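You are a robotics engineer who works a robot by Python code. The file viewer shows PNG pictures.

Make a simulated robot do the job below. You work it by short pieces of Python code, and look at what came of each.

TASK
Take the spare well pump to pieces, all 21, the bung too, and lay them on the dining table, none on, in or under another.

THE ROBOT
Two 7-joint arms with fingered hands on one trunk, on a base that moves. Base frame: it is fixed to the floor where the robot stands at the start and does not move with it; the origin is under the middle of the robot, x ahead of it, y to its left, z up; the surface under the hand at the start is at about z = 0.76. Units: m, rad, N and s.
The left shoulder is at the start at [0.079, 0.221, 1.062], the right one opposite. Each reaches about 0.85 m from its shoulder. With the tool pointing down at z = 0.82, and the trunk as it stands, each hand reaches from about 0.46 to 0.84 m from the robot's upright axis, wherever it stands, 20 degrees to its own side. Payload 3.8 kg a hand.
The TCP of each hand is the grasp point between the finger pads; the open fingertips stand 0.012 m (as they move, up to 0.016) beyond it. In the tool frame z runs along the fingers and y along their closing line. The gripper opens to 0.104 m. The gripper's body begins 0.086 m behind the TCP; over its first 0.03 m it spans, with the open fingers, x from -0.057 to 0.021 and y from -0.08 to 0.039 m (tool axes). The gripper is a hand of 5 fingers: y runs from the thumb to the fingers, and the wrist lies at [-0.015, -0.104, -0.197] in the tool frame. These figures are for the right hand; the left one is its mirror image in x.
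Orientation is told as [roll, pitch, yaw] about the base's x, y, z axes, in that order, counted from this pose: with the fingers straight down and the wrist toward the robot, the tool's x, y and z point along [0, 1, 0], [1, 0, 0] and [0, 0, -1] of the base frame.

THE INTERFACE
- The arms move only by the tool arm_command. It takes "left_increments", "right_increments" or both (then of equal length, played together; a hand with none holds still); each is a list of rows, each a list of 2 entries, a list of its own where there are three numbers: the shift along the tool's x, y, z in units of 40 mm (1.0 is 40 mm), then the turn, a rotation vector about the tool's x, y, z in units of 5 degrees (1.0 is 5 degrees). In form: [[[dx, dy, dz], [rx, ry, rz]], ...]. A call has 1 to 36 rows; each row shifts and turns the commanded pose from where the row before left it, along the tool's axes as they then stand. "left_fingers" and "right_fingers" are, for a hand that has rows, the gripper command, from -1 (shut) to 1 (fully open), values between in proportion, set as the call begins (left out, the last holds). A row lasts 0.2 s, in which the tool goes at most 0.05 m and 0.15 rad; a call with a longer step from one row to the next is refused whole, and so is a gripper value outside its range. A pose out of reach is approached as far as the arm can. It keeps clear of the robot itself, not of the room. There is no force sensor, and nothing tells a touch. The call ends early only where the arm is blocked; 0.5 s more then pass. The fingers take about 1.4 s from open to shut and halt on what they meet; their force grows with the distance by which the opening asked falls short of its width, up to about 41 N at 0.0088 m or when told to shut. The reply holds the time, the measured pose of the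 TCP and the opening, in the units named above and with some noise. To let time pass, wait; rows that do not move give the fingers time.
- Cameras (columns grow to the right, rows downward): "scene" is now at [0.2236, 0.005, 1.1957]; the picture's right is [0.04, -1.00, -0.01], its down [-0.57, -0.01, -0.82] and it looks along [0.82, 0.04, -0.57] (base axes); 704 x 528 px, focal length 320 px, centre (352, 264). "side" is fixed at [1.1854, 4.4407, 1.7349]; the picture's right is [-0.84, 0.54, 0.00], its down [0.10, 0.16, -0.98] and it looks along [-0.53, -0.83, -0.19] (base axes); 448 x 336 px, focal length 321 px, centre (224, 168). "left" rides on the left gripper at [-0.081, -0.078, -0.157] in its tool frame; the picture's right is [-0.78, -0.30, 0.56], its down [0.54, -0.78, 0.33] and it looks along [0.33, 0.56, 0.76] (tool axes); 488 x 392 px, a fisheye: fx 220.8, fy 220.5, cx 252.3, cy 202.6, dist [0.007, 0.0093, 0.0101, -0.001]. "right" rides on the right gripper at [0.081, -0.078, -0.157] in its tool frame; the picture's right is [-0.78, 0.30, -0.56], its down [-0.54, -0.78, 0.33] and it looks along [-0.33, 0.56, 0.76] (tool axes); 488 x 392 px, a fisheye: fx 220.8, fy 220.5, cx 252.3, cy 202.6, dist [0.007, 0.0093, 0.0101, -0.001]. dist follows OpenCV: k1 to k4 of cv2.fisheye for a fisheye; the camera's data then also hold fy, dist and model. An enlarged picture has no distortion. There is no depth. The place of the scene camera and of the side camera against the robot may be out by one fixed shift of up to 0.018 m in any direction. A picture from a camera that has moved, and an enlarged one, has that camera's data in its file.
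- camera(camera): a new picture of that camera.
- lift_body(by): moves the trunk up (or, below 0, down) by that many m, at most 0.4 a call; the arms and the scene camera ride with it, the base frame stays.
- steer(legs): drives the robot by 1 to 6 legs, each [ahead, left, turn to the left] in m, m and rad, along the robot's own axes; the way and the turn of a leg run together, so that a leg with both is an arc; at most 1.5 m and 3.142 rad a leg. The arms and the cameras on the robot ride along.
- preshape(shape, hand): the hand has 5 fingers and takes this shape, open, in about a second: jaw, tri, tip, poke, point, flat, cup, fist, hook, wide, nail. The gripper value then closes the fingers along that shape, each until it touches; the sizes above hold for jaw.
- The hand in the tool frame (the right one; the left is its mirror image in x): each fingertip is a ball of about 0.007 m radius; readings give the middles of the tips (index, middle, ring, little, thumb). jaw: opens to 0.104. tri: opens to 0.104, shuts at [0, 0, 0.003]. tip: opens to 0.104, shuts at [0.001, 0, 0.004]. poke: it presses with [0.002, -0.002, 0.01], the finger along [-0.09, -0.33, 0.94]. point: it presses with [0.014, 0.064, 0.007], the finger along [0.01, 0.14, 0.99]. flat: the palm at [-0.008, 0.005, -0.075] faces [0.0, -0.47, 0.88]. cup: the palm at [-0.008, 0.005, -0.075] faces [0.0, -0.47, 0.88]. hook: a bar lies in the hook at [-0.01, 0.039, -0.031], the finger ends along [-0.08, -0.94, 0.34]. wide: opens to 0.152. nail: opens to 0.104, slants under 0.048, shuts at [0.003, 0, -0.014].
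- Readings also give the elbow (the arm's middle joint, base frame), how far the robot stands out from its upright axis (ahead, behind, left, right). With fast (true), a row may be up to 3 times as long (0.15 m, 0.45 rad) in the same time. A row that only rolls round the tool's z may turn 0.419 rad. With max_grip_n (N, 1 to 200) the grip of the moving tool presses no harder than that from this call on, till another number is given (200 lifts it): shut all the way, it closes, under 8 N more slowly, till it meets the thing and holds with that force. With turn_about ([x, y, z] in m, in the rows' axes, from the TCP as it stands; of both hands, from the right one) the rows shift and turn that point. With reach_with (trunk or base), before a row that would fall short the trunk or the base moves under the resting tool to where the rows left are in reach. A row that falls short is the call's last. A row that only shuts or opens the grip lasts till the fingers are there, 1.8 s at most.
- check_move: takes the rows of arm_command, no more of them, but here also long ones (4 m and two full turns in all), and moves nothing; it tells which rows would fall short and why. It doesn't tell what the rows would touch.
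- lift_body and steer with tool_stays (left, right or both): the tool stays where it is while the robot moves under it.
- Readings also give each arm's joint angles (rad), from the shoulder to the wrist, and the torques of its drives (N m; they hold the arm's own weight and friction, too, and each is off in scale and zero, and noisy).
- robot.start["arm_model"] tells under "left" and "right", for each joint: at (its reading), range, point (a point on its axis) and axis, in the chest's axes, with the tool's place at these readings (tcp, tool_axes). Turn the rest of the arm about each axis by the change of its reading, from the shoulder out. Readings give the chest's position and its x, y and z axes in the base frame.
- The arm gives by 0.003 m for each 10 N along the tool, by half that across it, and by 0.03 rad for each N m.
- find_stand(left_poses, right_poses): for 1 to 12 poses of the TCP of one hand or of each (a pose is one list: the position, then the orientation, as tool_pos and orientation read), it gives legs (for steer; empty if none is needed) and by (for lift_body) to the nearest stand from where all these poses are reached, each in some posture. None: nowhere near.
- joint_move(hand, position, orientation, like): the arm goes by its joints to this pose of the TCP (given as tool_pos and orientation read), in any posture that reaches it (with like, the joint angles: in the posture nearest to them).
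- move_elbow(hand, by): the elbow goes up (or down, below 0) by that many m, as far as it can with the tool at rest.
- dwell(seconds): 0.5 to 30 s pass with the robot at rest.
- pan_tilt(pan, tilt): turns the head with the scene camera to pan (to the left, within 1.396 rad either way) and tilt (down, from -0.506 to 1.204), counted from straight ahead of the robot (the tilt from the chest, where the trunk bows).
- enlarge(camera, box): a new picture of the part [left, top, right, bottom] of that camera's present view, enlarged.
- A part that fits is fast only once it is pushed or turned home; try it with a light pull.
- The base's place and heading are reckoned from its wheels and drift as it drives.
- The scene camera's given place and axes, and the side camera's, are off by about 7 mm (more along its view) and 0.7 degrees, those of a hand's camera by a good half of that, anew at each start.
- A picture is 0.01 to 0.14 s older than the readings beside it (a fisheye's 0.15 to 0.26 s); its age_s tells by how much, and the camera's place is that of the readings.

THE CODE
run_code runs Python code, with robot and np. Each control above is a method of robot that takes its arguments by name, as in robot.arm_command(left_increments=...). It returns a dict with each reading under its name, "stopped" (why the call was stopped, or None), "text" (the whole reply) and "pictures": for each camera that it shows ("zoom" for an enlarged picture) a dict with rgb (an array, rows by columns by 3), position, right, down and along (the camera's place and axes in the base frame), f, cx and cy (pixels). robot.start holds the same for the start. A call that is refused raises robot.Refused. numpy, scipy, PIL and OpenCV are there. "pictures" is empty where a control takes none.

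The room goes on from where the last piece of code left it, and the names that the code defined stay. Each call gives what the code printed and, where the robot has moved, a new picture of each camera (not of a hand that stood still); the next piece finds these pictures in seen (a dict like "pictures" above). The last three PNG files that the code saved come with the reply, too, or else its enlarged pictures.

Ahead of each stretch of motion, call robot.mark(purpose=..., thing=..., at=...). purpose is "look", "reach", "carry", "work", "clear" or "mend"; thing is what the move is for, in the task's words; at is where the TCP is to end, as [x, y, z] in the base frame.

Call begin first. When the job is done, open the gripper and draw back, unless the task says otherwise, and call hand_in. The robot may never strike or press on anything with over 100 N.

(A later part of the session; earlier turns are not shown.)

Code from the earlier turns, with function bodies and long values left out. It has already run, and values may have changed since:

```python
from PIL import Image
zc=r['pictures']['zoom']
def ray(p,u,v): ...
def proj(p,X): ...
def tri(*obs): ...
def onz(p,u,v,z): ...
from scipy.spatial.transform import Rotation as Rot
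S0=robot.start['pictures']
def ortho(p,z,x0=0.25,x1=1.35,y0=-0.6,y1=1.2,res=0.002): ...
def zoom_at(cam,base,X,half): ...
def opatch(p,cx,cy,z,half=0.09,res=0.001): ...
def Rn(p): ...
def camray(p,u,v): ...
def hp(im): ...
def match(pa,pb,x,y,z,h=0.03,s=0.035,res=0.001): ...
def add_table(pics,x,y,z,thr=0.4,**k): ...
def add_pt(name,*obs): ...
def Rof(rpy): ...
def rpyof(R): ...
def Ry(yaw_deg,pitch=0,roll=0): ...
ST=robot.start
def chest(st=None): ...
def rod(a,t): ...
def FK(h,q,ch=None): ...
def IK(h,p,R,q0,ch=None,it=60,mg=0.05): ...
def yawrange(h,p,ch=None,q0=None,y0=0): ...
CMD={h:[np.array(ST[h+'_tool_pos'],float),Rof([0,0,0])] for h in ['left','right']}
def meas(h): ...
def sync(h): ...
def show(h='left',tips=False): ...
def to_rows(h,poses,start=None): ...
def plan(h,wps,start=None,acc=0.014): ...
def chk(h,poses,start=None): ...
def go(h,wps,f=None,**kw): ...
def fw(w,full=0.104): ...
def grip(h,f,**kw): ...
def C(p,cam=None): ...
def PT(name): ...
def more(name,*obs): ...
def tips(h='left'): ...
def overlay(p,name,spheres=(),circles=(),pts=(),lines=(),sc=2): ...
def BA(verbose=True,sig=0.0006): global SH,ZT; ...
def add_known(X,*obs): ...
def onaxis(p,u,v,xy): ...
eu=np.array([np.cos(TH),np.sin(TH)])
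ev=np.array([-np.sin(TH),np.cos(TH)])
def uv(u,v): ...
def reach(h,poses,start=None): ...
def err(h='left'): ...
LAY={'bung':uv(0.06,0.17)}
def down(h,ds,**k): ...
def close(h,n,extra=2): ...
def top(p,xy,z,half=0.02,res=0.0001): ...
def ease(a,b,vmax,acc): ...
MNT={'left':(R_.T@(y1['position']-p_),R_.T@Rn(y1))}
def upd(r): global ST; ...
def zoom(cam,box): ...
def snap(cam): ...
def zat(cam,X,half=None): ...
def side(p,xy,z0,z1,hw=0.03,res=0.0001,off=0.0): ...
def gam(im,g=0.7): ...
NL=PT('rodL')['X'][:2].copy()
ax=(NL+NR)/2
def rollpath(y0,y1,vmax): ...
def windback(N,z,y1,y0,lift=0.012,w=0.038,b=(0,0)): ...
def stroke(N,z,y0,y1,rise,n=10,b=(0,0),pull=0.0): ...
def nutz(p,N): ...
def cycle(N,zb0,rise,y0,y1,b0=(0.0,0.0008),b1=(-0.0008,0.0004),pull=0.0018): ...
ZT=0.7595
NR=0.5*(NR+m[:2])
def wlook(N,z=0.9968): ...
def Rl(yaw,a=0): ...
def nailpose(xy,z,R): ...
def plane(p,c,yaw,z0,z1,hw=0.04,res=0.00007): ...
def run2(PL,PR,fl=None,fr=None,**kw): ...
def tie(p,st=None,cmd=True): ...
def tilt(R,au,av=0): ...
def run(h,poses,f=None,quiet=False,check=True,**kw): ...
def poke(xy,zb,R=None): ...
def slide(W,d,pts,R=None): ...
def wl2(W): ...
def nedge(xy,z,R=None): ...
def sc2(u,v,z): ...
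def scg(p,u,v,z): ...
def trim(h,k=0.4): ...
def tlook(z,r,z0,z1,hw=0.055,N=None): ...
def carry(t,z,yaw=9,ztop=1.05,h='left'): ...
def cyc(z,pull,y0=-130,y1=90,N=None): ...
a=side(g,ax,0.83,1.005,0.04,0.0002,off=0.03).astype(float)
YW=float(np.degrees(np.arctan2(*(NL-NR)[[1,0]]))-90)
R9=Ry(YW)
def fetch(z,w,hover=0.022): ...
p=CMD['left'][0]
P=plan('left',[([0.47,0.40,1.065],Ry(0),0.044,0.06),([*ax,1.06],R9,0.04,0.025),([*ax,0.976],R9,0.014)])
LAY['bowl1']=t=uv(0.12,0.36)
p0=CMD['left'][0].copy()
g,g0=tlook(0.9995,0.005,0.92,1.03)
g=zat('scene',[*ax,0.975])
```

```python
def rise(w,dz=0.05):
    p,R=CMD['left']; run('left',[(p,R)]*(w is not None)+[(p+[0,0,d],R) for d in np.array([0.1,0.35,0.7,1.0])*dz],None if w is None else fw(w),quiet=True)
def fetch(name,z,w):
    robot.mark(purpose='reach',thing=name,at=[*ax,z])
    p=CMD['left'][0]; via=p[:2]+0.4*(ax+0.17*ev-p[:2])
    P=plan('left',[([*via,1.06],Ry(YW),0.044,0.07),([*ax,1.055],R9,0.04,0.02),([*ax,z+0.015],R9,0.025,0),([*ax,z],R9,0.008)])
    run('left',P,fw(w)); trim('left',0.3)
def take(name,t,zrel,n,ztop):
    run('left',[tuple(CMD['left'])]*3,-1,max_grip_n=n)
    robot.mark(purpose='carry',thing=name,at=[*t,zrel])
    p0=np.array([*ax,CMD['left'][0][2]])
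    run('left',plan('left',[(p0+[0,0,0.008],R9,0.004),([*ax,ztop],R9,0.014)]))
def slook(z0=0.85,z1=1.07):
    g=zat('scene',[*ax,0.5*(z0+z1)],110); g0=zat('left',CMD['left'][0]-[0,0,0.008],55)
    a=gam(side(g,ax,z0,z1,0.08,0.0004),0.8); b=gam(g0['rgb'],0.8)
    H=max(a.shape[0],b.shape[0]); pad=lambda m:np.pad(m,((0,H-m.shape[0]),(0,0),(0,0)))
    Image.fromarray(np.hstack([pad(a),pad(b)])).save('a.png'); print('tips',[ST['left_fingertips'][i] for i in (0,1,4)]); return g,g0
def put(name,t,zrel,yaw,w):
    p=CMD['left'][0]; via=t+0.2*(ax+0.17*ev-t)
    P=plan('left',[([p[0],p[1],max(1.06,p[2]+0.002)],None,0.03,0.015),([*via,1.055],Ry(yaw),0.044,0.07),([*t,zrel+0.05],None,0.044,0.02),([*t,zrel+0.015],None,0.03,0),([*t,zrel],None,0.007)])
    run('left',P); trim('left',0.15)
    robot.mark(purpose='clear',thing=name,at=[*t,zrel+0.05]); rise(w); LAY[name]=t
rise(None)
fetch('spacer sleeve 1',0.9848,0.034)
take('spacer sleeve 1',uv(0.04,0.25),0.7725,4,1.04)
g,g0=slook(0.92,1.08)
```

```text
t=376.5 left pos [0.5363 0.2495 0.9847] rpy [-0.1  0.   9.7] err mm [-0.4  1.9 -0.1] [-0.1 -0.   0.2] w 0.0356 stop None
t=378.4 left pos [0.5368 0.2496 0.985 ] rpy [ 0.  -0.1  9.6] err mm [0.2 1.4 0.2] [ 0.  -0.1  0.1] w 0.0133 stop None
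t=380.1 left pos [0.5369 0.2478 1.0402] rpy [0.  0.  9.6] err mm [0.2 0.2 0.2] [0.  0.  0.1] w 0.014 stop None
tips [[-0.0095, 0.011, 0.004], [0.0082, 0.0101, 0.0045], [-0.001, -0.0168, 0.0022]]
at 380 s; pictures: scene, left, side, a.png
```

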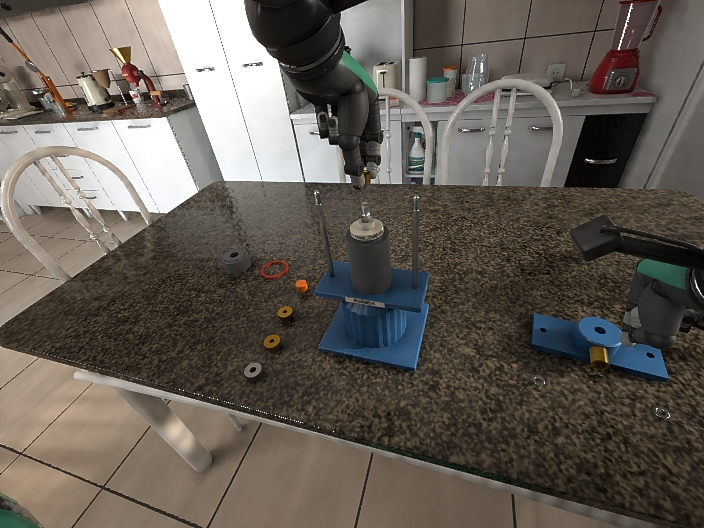

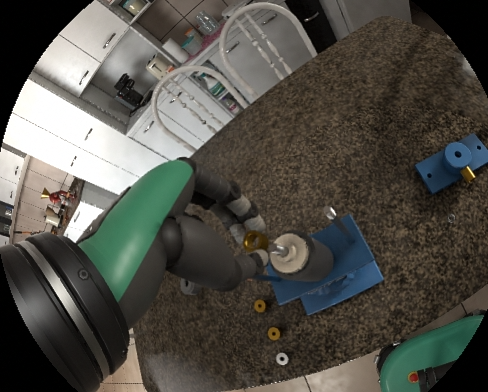

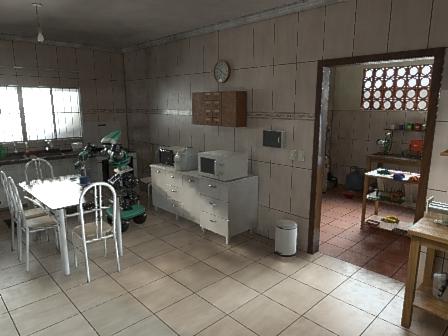

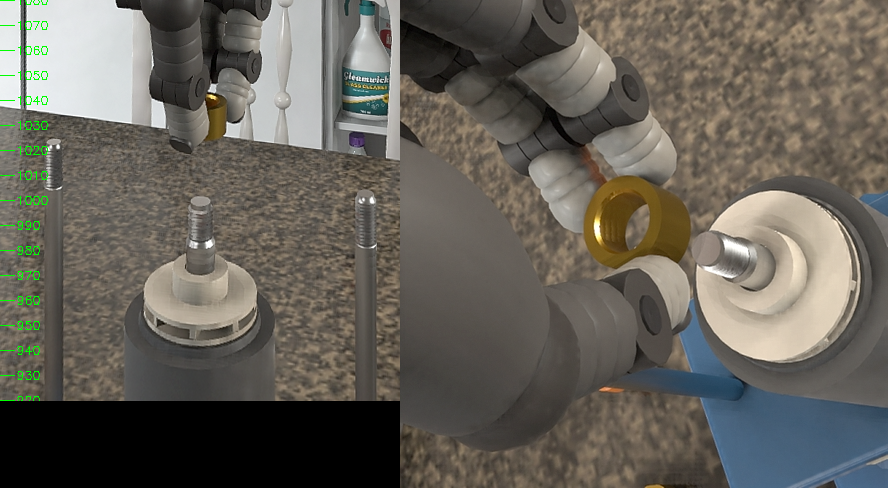

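```python
put('spacer sleeve 1',uv(0.04,0.255),0.7727,5,0.032)
fetch('impeller 1',0.9666,0.058)
take('impeller 1',uv(0.04,0.34),0.772,4,1.04)
g,g0=slook(0.92,1.08)
```

```text
t=383.5 left pos [0.5297 0.5052 0.7721] rpy [-0.2  0.   5.4] err mm [ 0.1 -0.5 -0.6] [-0.2 -0.   0.4] w 0.0103 stop None
t=389.6 left pos [0.5365 0.2491 0.9671] rpy [ 0.1 -0.1  9.8] err mm [-0.2  1.5  0.5] [ 0.1 -0.   0.3] w 0.0572 stop None
t=391.3 left pos [0.5365 0.2488 0.9666] rpy [0.1 0.  9.8] err mm [-0.1  0.7 -0.1] [0.1 0.  0.3] w 0.0383 stop None
t=393.4 left pos [0.5355 0.247  1.0414] rpy [ 0.1 -0.1  9.8] err mm [-1.2 -0.6  1.4] [ 0.1 -0.   0.3] w 0.0384 stop None
tips [[-0.0093, 0.0262, 0.0042], [0.0096, 0.025, 0.0036], [0.0001, -0.0286, 0.0027]]
at 393 s; pictures: scene, left, side, a.png
```

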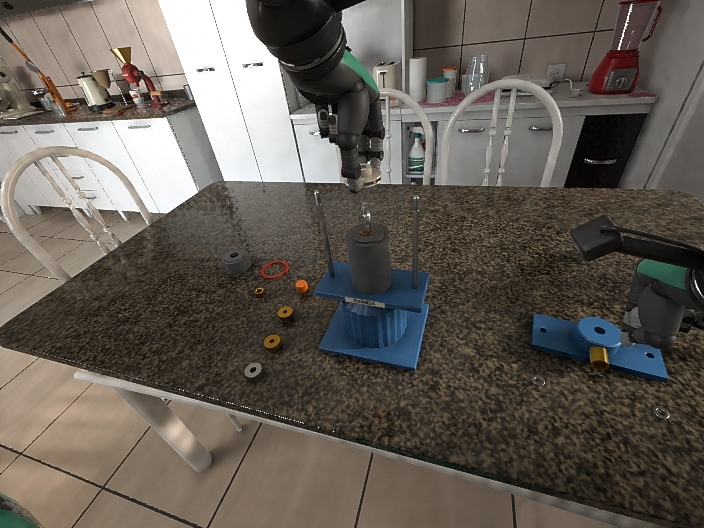

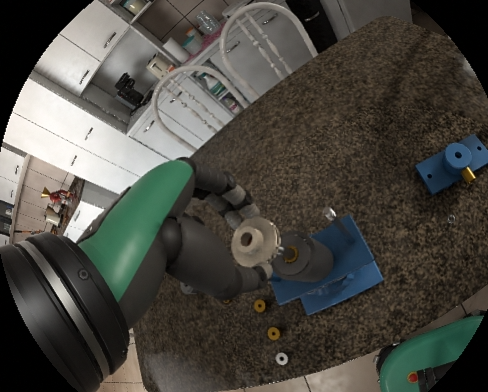

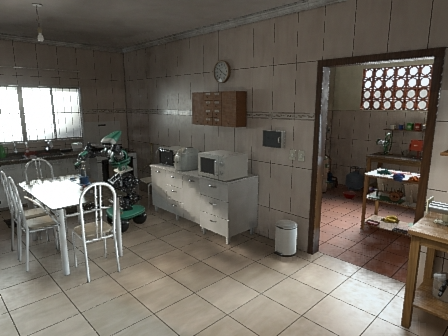

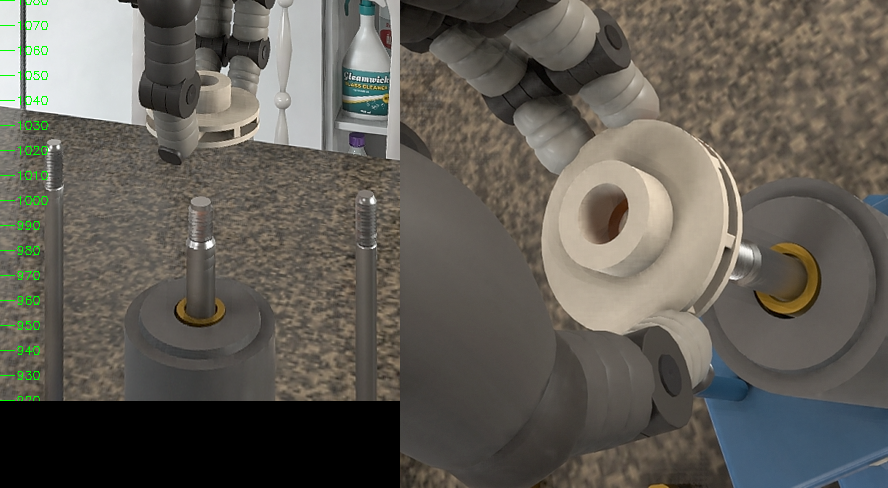

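```python
put('impeller 1',uv(0.04,0.345),0.7722,10,0.058)
fetch('stage bowl 2',0.947,0.072)
gq=zat('scene',[*ax,1.0],75); Image.fromarray(gam(gq['rgb'],0.8)).save('b.png')
take('stage bowl 2',uv(0.04,0.445),0.7823,8,1.048)
g,g0=slook(0.89,1.08)
```

```text
t=397.5 left pos [0.5111 0.5934 0.7734] rpy [ 0.1  0.1 10.2] err mm [-2.1 -0.8  1.2] [0.  0.1 0.2] w 0.0384 stop None
t=404.3 left pos [0.5375 0.2475 0.9473] rpy [ 0.2 -0.1  9.7] err mm [ 0.8 -0.1  0.3] [ 0.2 -0.1  0.2] w 0.0702 stop None
t=406.1 left pos [0.5378 0.2475 0.9476] rpy [ 0.2 -0.1  9.7] err mm [ 0.9 -0.1  0.5] [ 0.2 -0.1  0.2] w 0.0522 stop None
t=408.5 left pos [0.5372 0.2469 1.0471] rpy [ 0.2 -0.1  9.7] err mm [ 0.5 -0.7 -0.9] [ 0.2 -0.1  0.2] w 0.0521 stop None
tips [[-0.0086, 0.0318, 0.0037], [0.0094, 0.0333, 0.0039], [0.0, -0.0349, 0.0032]]
at 409 s; pictures: scene, left, side, b.png, a.png
```

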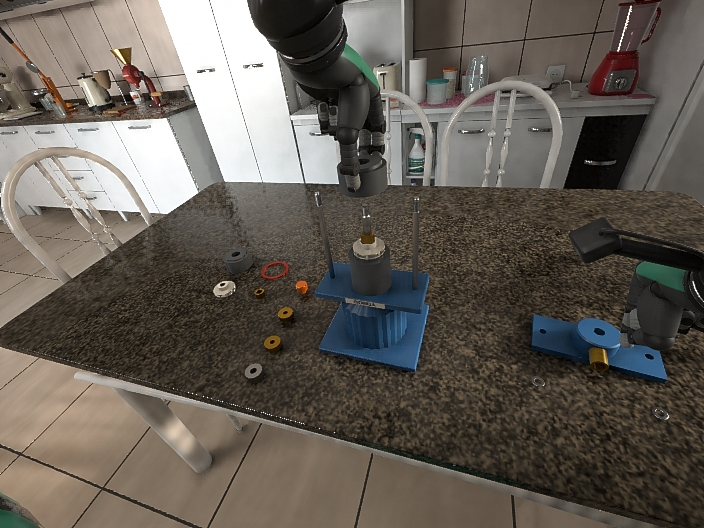

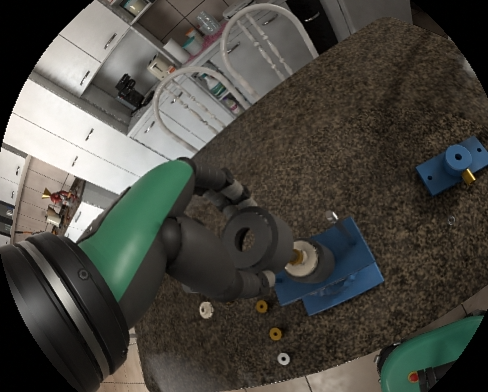

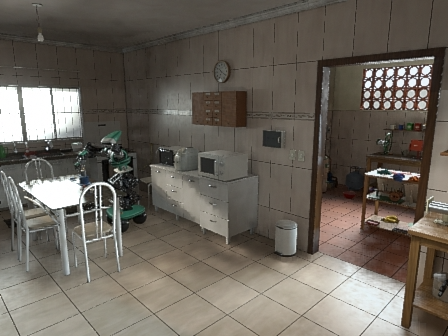

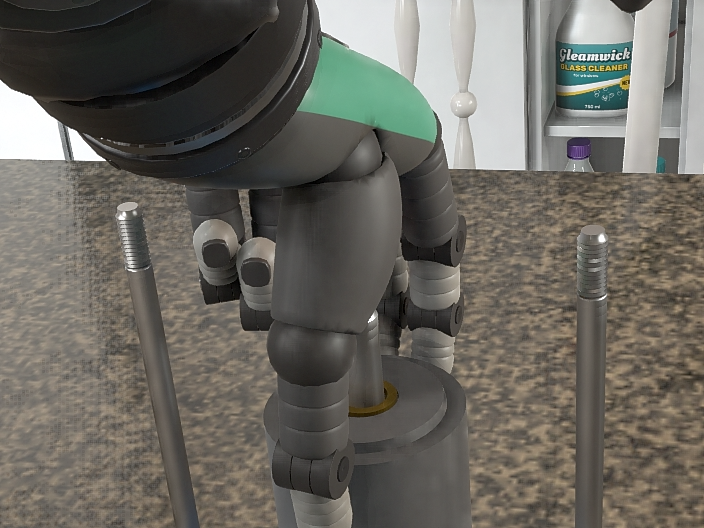

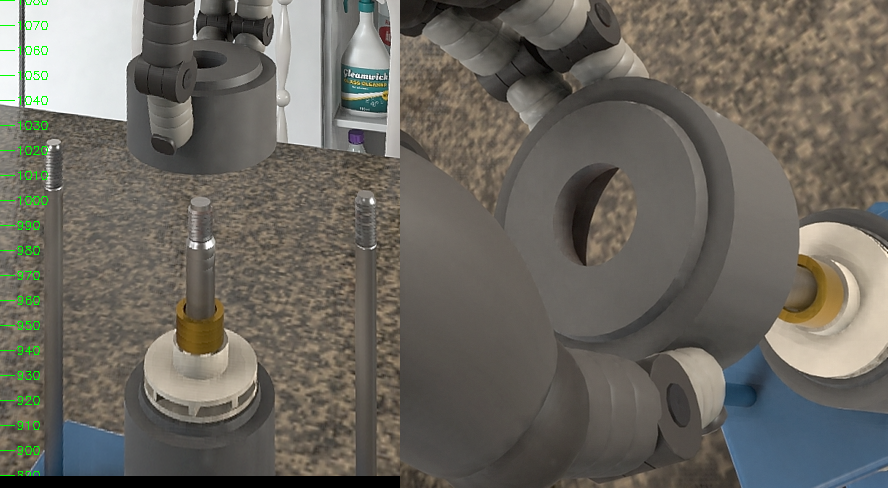

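```python
put('stage bowl 2',uv(0.04,0.44),0.7825,22,0.072)
fetch('spacer sleeve 2',0.9558,0.034)
take('spacer sleeve 2',uv(-0.04,0.255),0.7727,3,1.04)
g,g0=slook(0.89,1.08)
```

```text
t=412.7 left pos [0.4942 0.6862 0.7826] rpy [-0.1  0.  22.2] err mm [-1.6 -1.4  0.1] [-0.1 -0.   0.2] w 0.0517 stop None
t=419.5 left pos [0.5369 0.2493 0.9533] rpy [-0.1  0.3  9.7] err mm [ 0.2  1.7 -2.5] [-0.1  0.3  0.2] w 0.0356 stop None
t=421.3 left pos [0.5367 0.2492 0.9537] rpy [0.1 0.3 9.7] err mm [-0.1  1.1 -1.3] [0.  0.3 0.2] w 0.0095 stop None
t=423.3 left pos [0.5372 0.247  1.0402] rpy [-0.1  0.3  9.7] err mm [ 0.5 -0.6  0.2] [-0.1  0.3  0.2] w 0.0085 stop None
tips [[-0.0089, 0.0109, 0.0034], [0.0093, 0.0109, 0.0037], [-0.0002, -0.0166, 0.0025]]
at 423 s; pictures: scene, left, side, a.png
```

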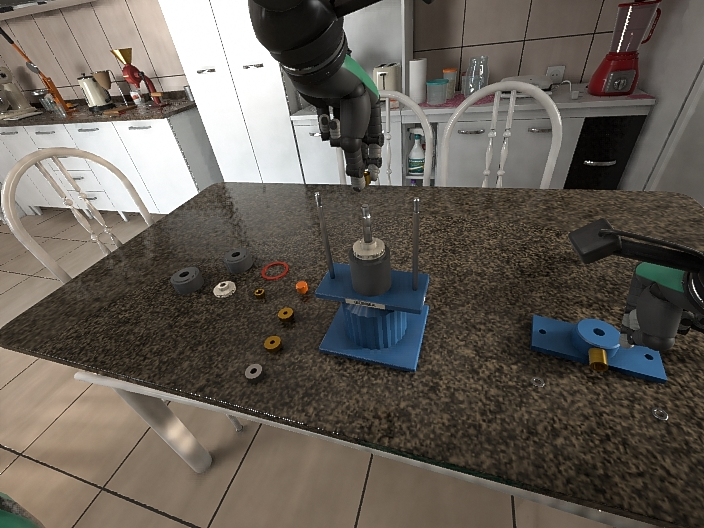

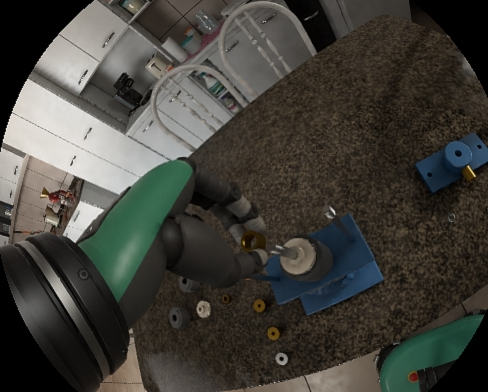

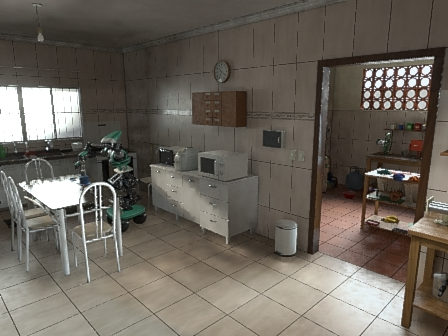

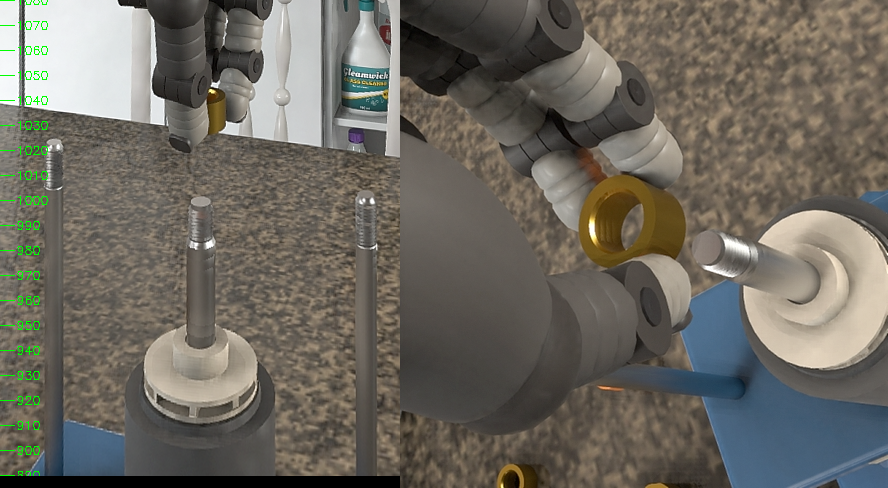

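```python
put('spacer sleeve 2',uv(-0.04,0.255),0.772,5,0.032)
fetch('impeller 2',0.9378,0.058)
gq=zat('scene',[*ax,1.0],75); gq2=zat('left',[*ax,0.985],110); gq3=zat('right',[*ax,0.97],50)
overlay(gq2,'b.png',[],[([*ax,0.9995],0.004)],sc=2)
take('impeller 2',uv(-0.04,0.345),0.7722,4,1.04)
g,g0=slook(0.89,1.08)
```

```text
t=426.8 left pos [0.4495 0.4897 0.7729] rpy [ 0.  -0.1  5.2] err mm [-1.4 -1.4  0.9] [ 0.  -0.1  0.2] w 0.0085 stop None
t=433.0 left pos [0.5368 0.2486 0.9367] rpy [-0.2  0.   9.6] err mm [ 0.1  1.  -1.1] [-0.2 -0.   0.1] w 0.0564 stop None
t=434.8 left pos [0.537  0.2484 0.9369] rpy [-0.2  0.   9.6] err mm [ 0.3  0.5 -0.6] [-0.2 -0.   0.1] w 0.0399 stop None
t=437.3 left pos [0.5361 0.2466 1.0402] rpy [-0.2  0.   9.6] err mm [-0.6 -1.   0.2] [-0.2 -0.   0.1] w 0.0379 stop None
tips [[-0.0088, 0.0257, 0.0041], [0.0097, 0.026, 0.0036], [0.0003, -0.0283, 0.0016]]
at 437 s; pictures: scene, left, side, b.png, a.png
```

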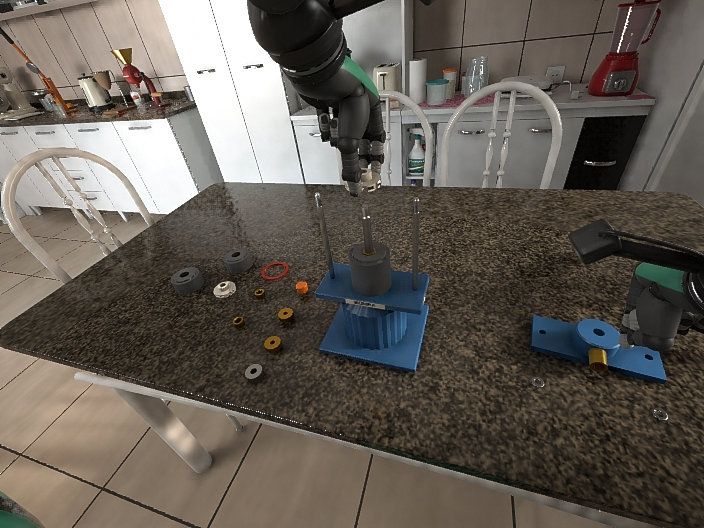

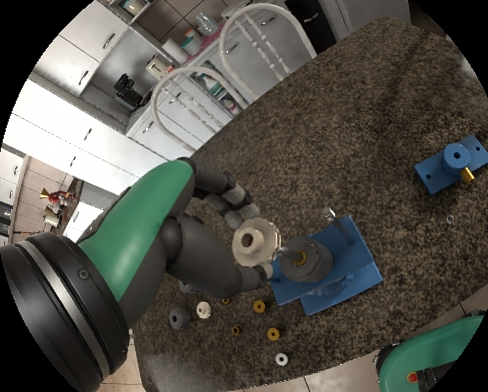

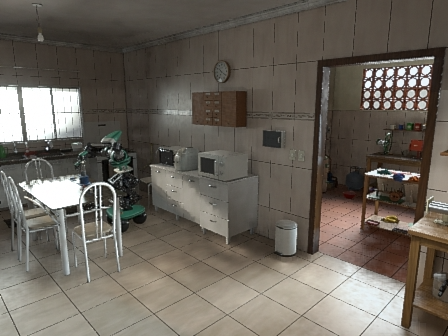

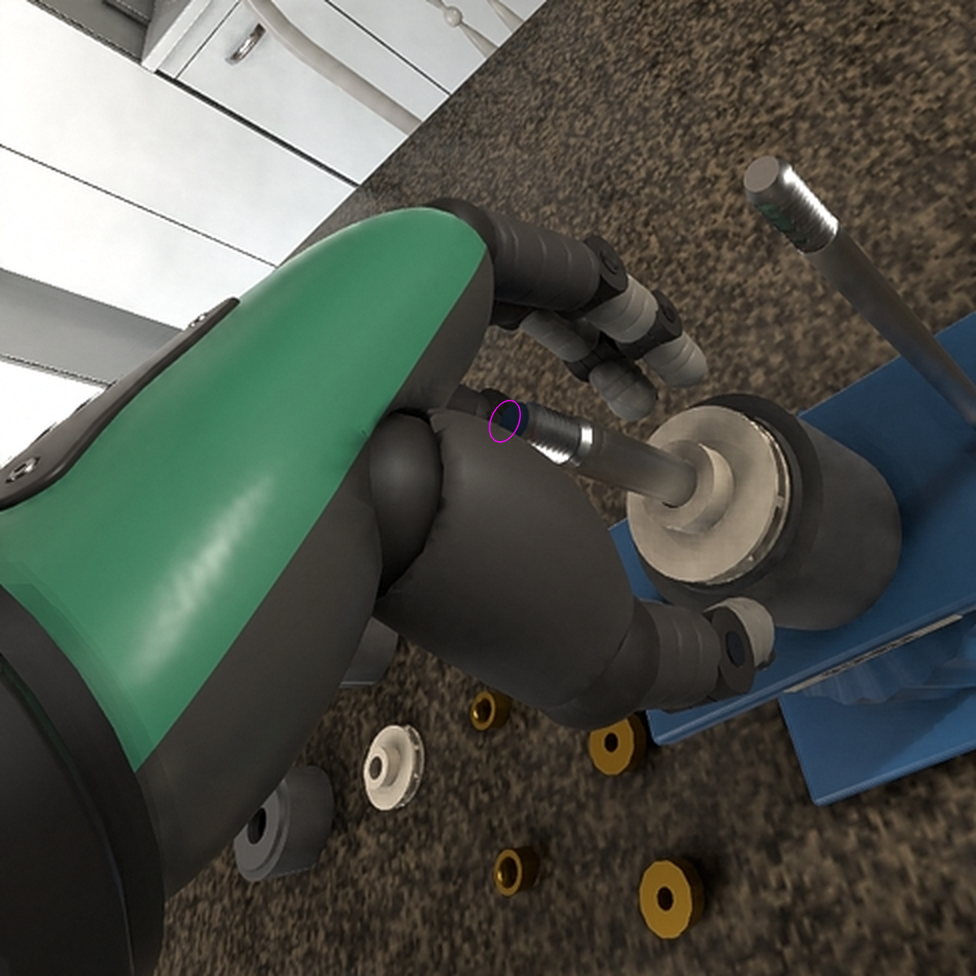

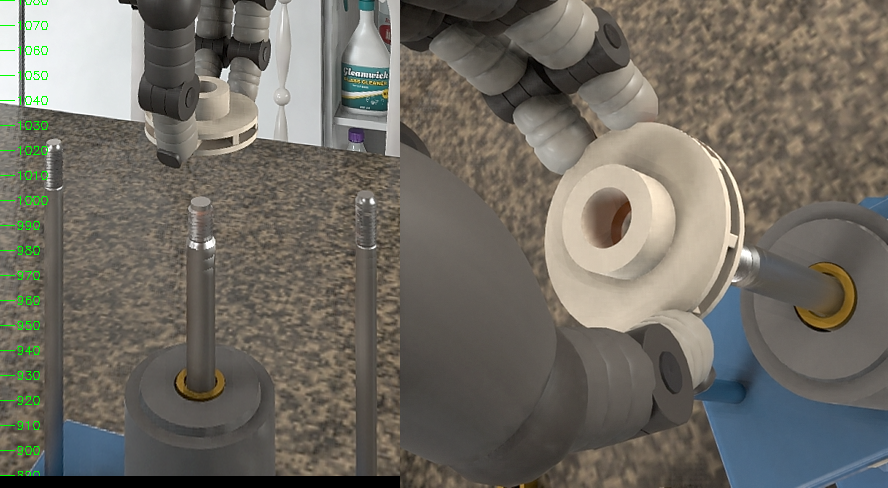

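```python
put('impeller 2',uv(-0.04,0.345),0.7722,10,0.058)
Image.fromarray(gam(gq['rgb'],0.7)).resize((1056,792),Image.LANCZOS).save('a.png')
def Rlean(yaw,phi): return Ry(yaw)@Rot.from_rotvec([0,-np.radians(phi),0]).as_matrix()
print('tool z',Rlean(-81,30)[:,2],'wrist',Rlean(-81,30)@[0.015,-0.104,-0.197],'cam',Rlean(-81,30)@[-0.081,-0.078,-0.157])
for yaw in (-100,-90,-80,-70,90,100,110):
    for phi in (25,35):
        R=Rlean(yaw,phi)
        P=[([0.5,0.45,1.05],Rlean(yaw*0.4,phi*0.6)),([*ax,1.06],R),([*ax,0.97],R),([*ax,0.88],R),([*ax,1.06],R)]
        print(yaw,phi,chk('left',P).split('\n')[0][:130])
```

```text
t=441.2 left pos [0.4325 0.5782 0.7726] rpy [ 0.2 -0.1 10.1] err mm [-2.  -1.4  0.4] [ 0.2 -0.   0.1] w 0.0379 stop None
tool z [-0.49384417 -0.07821723 -0.8660254 ] wrist [0.09384857 0.12016053 0.163107  ] cam [-0.00395277  0.07834622  0.17646599]
-100 25 left hand would fall short: row 2, 5 (row 2: joint 2, 6 at its end (1 is at the shoulder); short by 0.015 m and 0.087 rad; the las
-100 35 left hand would fall short: row 2, 3, 4, 5 (row 2: joint 5, 6 at its end (1 is at the shoulder); short by 0.059 m and 0.314 rad; n
-90 25 every row is in reach
-90 35 left hand would fall short: row 2, 3, 5 (row 2: joint 2, 5, 6 at its end (1 is at the shoulder); short by 0.027 m and 0.122 rad; n
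-80 25 every row is in reach
-80 35 every row is in reach
-70 25 every row is in reach
-70 35 every row is in reach
90 25 every row is in reach
90 35 every row is in reach
100 25 every row is in reach
100 35 left hand would fall short: row 4, 5 (row 4: joint 6, 7 at its end (1 is at the shoulder); short by 0.091 m and 0.0 rad; another p
110 25 left hand would fall short: row 4, 5 (row 4: joint 3, 7 at its end (1 is at the shoulder); short by 0.076 m and 0.0 rad; another p
110 35 left hand would fall short: row 2, 3, 4, 5 (row 2: joint 2, 7 at its end (1 is at the shoulder); short by 0.004 m and 0.017 rad; a
at 443 s; pictures: scene, left, side, a.png
```

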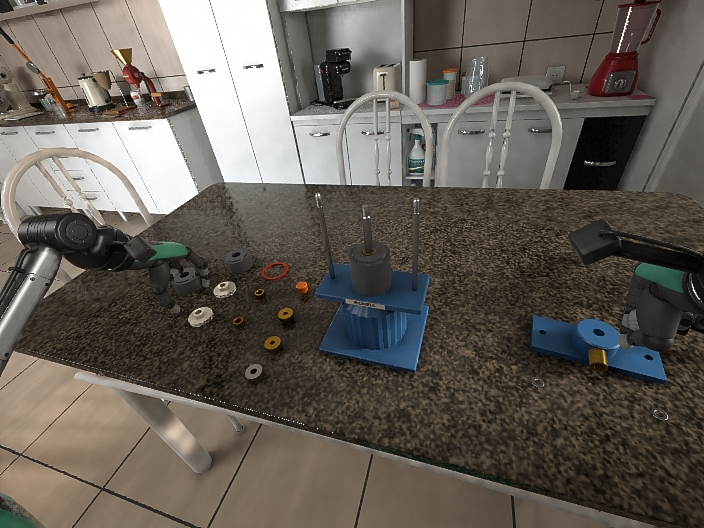

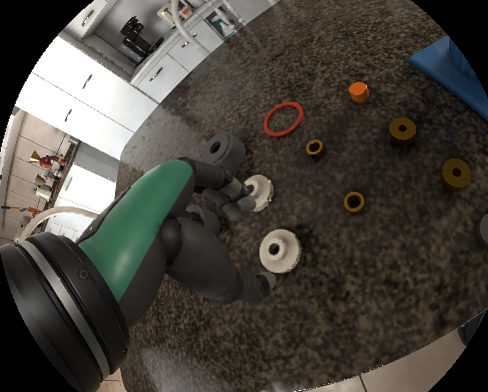

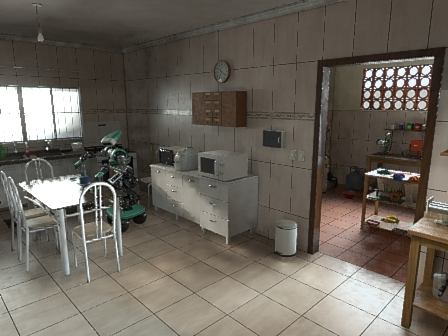

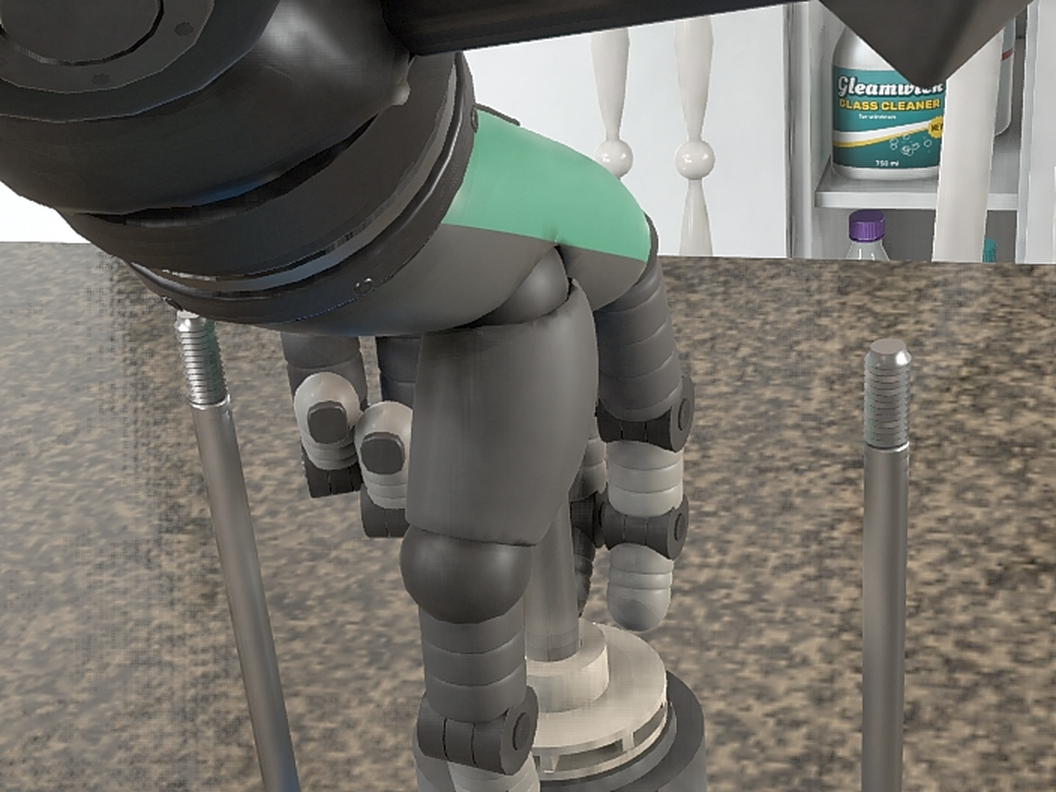

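```python
tp=np.array([0.5367,0.2479,0.9375])
for nm,a,b in [('PIPpin',(686,407),(614,265)),('DIPpin',(681,525),(669,318)),('IPpin',(521,730),(735,652)),('CMC',(520,293),(390,485)),('tMCP',(465,565),(598,668)),('crease',(557,243),(367,432)),('iMCP',(645,260),(487,245))]:
    X,e=tri((C(gq),a[0]/1.5,a[1]/1.5),(C(gq2),b[0]/2,b[1]/2)); print(nm,(R9.T@(X-tp)).round(4),e)
camp=tp+R9@MNT['left'][0]
print('cam corner',(R9.T@(onaxis(gq,925/1.5,85/1.5,camp[:2])-tp)).round(4))
g=zat('scene',[*ax,0.92],80); Image.fromarray(gam(side(g,ax,0.85,1.01,0.04,0.0002),0.85)).save('a.png')
print('mid plate',[onz(C(S0['scene'],'scene'),*uvp,0.866) for uvp in [(121,361),(252,348.5),(259,309)]], onz(C(zc),90,264,0.866),onz(C(zc),551,226,0.866),onz(C(zc),574,86,0.866))
```

```text
PIPpin [-0.0215  0.0355 -0.0423] [0.0007, 0.0007]
DIPpin [-0.0186  0.0356 -0.0153] [0.0001, 0.0001]
IPpin [-0.0085 -0.0453 -0.0195] [0.0, 0.0]
CMC [-0.0095 -0.0265 -0.0959] [0.0001, 0.0001]
tMCP [-0.0022 -0.0464 -0.0541] [0.0003, 0.0003]
crease [-0.0162 -0.0249 -0.1041] [0.0, 0.0]
iMCP [-0.0189  0.02   -0.0803] [0.0007, 0.0007]
cam corner [-0.0825 -0.0776 -0.1506]
mid plate [array([0.4834, 0.3194, 0.866 ]), array([0.51 , 0.159, 0.866]), array([0.5866, 0.1713, 0.866 ])] [0.485 0.321 0.866] [0.5088 0.1592 0.866 ] [0.5856 0.1724 0.866 ]
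at 443 s; pictures: a.png
```

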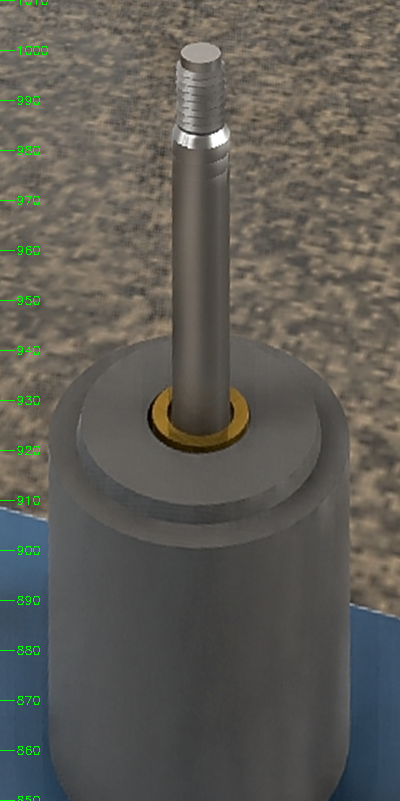

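```python
fetch('stage bowl 3',0.921,0.072)
gq2=zat('left',[*ax,0.985],110); overlay(gq2,'b.png',[],[([*ax,0.9995],0.004)],sc=1)
take('stage bowl 3',uv(-0.04,0.485),0.7853,8,1.05)
g,g0=slook(0.86,1.08)
```

```text
t=448.1 left pos [0.5375 0.2483 0.9224] rpy [0.  0.1 9.6] err mm [0.8 0.7 1.4] [-0.   0.1  0.1] w 0.0695 stop None
t=449.6 left pos [0.5371 0.2481 0.9223] rpy [-0.1  0.1  9.6] err mm [0.2 0.3 0.9] [-0.1  0.   0.1] w 0.0524 stop None
t=452.5 left pos [0.5369 0.2466 1.0502] rpy [-0.1  0.1  9.6] err mm [ 0.2 -1.   0.2] [-0.1  0.   0.1] w 0.0524 stop None
tips [[-0.0085, 0.0326, 0.0043], [0.0086, 0.0342, 0.0045], [0.0002, -0.0347, 0.0029]]
at 452 s; pictures: scene, left, side, b.png, a.png
```

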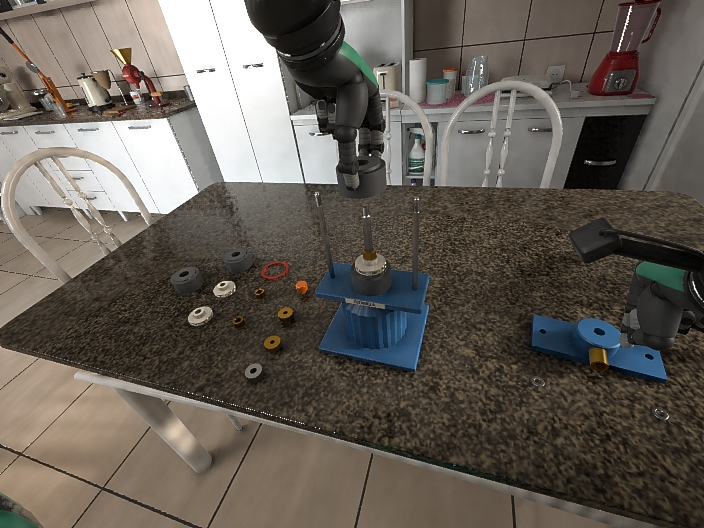

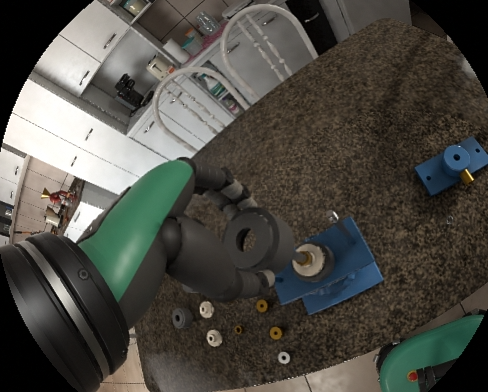

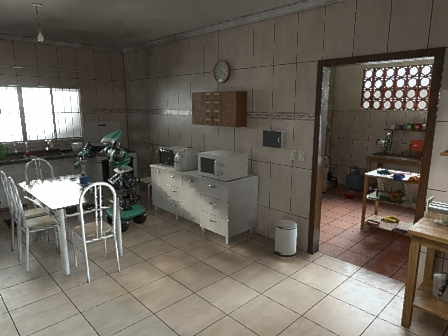

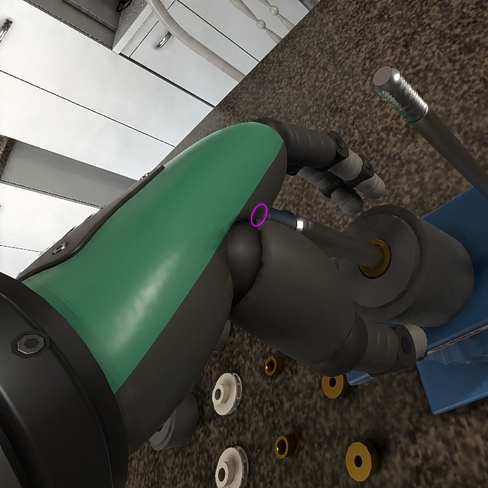

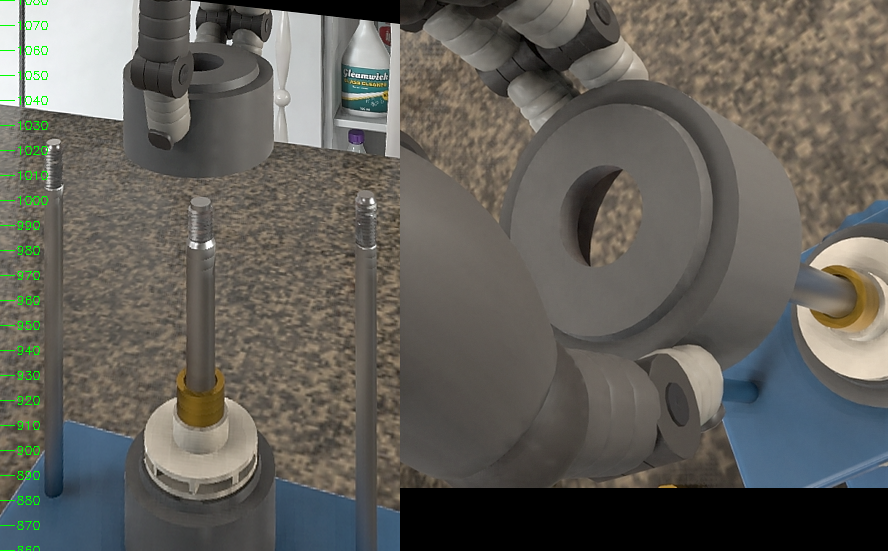

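```python
put('stage bowl 3',uv(-0.033,0.50),0.7858,22,0.072)
fetch('spacer sleeve 3',0.9272,0.034)
take('spacer sleeve 3',uv(-0.122,0.245),0.7727,3,1.04)
g,g0=slook(0.86,1.08)
```

```text
t=457.0 left pos [0.4102 0.7318 0.786 ] rpy [ 0.1  0.2 22.2] err mm [-2.9 -1.5  0.2] [0.  0.2 0.2] w 0.0518 stop None
t=464.4 left pos [0.5374 0.2477 0.9274] rpy [0.2 0.1 9.7] err mm [0.7 0.1 0.2] [0.2 0.1 0.2] w 0.0357 stop None
t=466.3 left pos [0.5373 0.2476 0.9276] rpy [0.2 0.1 9.7] err mm [ 0.4 -0.1  0.3] [0.2 0.1 0.2] w 0.0106 stop None
t=468.7 left pos [0.5377 0.2473 1.0391] rpy [0.2 0.1 9.7] err mm [ 1.  -0.3 -0.9] [0.2 0.1 0.2] w 0.0104 stop None
tips [[-0.0089, 0.01, 0.0039], [0.0083, 0.01, 0.0041], [-0.0002, -0.0169, 0.0029]]
at 469 s; pictures: scene, left, side, a.png
```

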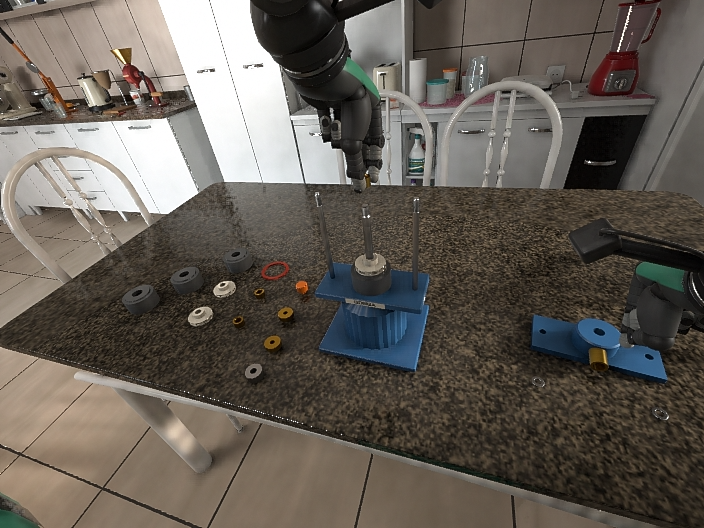

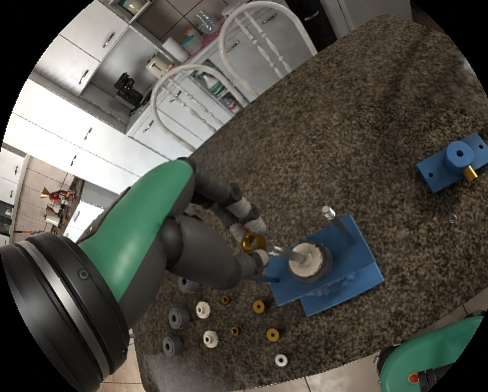

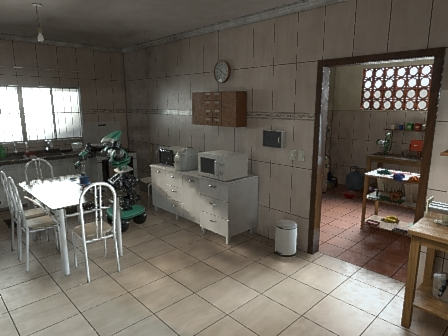

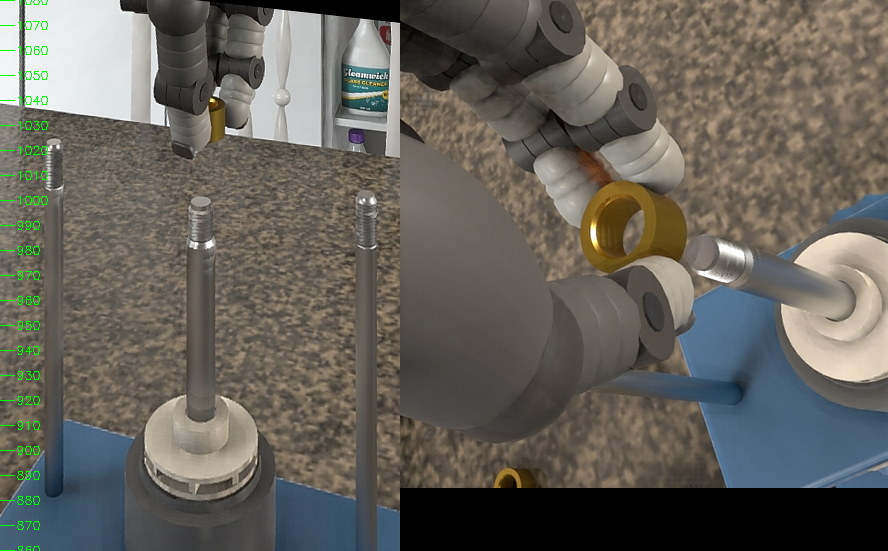

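```python
put('spacer sleeve 3',uv(-0.122,0.245),0.7725,0,0.032)
robot.mark(purpose='reach',thing='impeller 3',at=[*ax,0.909])
upd(robot.preshape(shape='tip',hand='left')); show('left',True)
PHI=27; YL=-86; RLn=Rlean(YL,PHI); mT=np.array([-0.0005,0,0.0035])
def lp(xy,zc,R=None): R=RLn if R is None else R; return np.array([xy[0],xy[1],zc])-R@mT
P=plan('left',[([0.47,0.44,1.05],Rlean(-40,14),0.044,0.07),(lp(ax+0.003*eu,1.05),RLn,0.04,0.02),(lp(ax+0.003*eu,0.975),RLn,0.016)])
print(len(P),chk('left',P[1::2]+[P[-1],(lp(ax,0.876),RLn),(lp(ax,1.045),RLn)]+[(lp(uv(-0.12,0.25),1.04,Rlean(-25,PHI)),Rlean(-25,PHI)),(lp(uv(-0.122,0.32),0.77,Rlean(0,PHI)),Rlean(0,PHI))])[:300])
run('left',P,fw(0.056)); show('left',True); trim('left',0.3)
def llook(z,r):
    g=zat('scene',[*ax,z+0.04],100); g0=zat('left',[*ax,z+0.01],85); T=tips()
    a=overlay(g,None,sc=1)[:,100:650]; b=overlay(g0,None,[(x,0.007) for x in T[[0,4]]],[([*ax,z],r)],sc=1)
    Image.fromarray(gam(np.hstack([a,np.pad(b,((0,40),(0,0),(0,0)))]),0.8)).resize((1557,792),Image.LANCZOS).save('a.png'); print('tips',T[[0,4]].round(4).tolist()); return g,g0
g,g0=llook(0.9063,0.0225)
```

```text
t=472.6 left pos [0.3713 0.4656 0.7725] rpy [-0.1  0.   0.2] err mm [-0.8 -0.7  0. ] [-0.1 -0.   0.2] w 0.0113 stop None
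t=475.7 left pos [0.3734 0.463  0.823 ] rpy [-0.1  0.   0.2] err mm [ 1.4 -3.2  0.5] [-0.1 -0.   0.2] w 0.0969 stop None
  tips [[-0.0007, 0.0562, 0.003], [0.0091, -0.0022, -0.0439], [0.0237, -0.0067, -0.0566], [0.0365, -0.0084, -0.0613], [0.0001, -0.0587, 0.0013]] 
  q [-0.23, 0.609, 0.904, 2.253, 1.04, -1.513, -0.136] tau [2.7, 8.07, 5.86, 4.42, 0.1, 0.82, -0.04] chest [0.0413, 0.0008, 1.0719]
18 every row is in reach
left fingertips at the last pose, as now bent (base frame): [[0.415, 0.54, 0.77], [0.355, 0.57, 0.81], [0.351, 0.587, 0.811], [0.35, 0.601, 0.811], [0.298, 0.54, 0.772]]
t=480.7 left pos [0.5441 0.2481 0.9765] rpy [-27.2   0.3 -85.4] err mm [ 2.4 -0.2 -1.4] [0.3 0.2 0.6] w 0.0556 stop None
t=480.7 left pos [0.5441 0.2481 0.9765] rpy [-27.2   0.3 -85.4] err mm [ 2.4 -0.2 -1.4] [0.3 0.2 0.6] w 0.0556 stop None
  tips [[-0.0003, 0.0359, 0.0034], [0.0091, -0.0046, -0.0462], [0.0237, -0.0067, -0.0566], [0.0365, -0.0084, -0.0613], [0.0005, -0.0363, 0.0032]] 
  q [-0.956, 2.456, 1.098, 0.915, 2.688, -1.782, -1.089] tau [18.25, 1.67, 6.87, -2.1, 0.8, -0.04, -0.05] chest [0.0401, 0.0007, 1.0719]
tips [[0.5451, 0.2122, 0.9734], [0.5402, 0.2842, 0.9736]]
at 481 s; pictures: scene, left, side, a.png
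```

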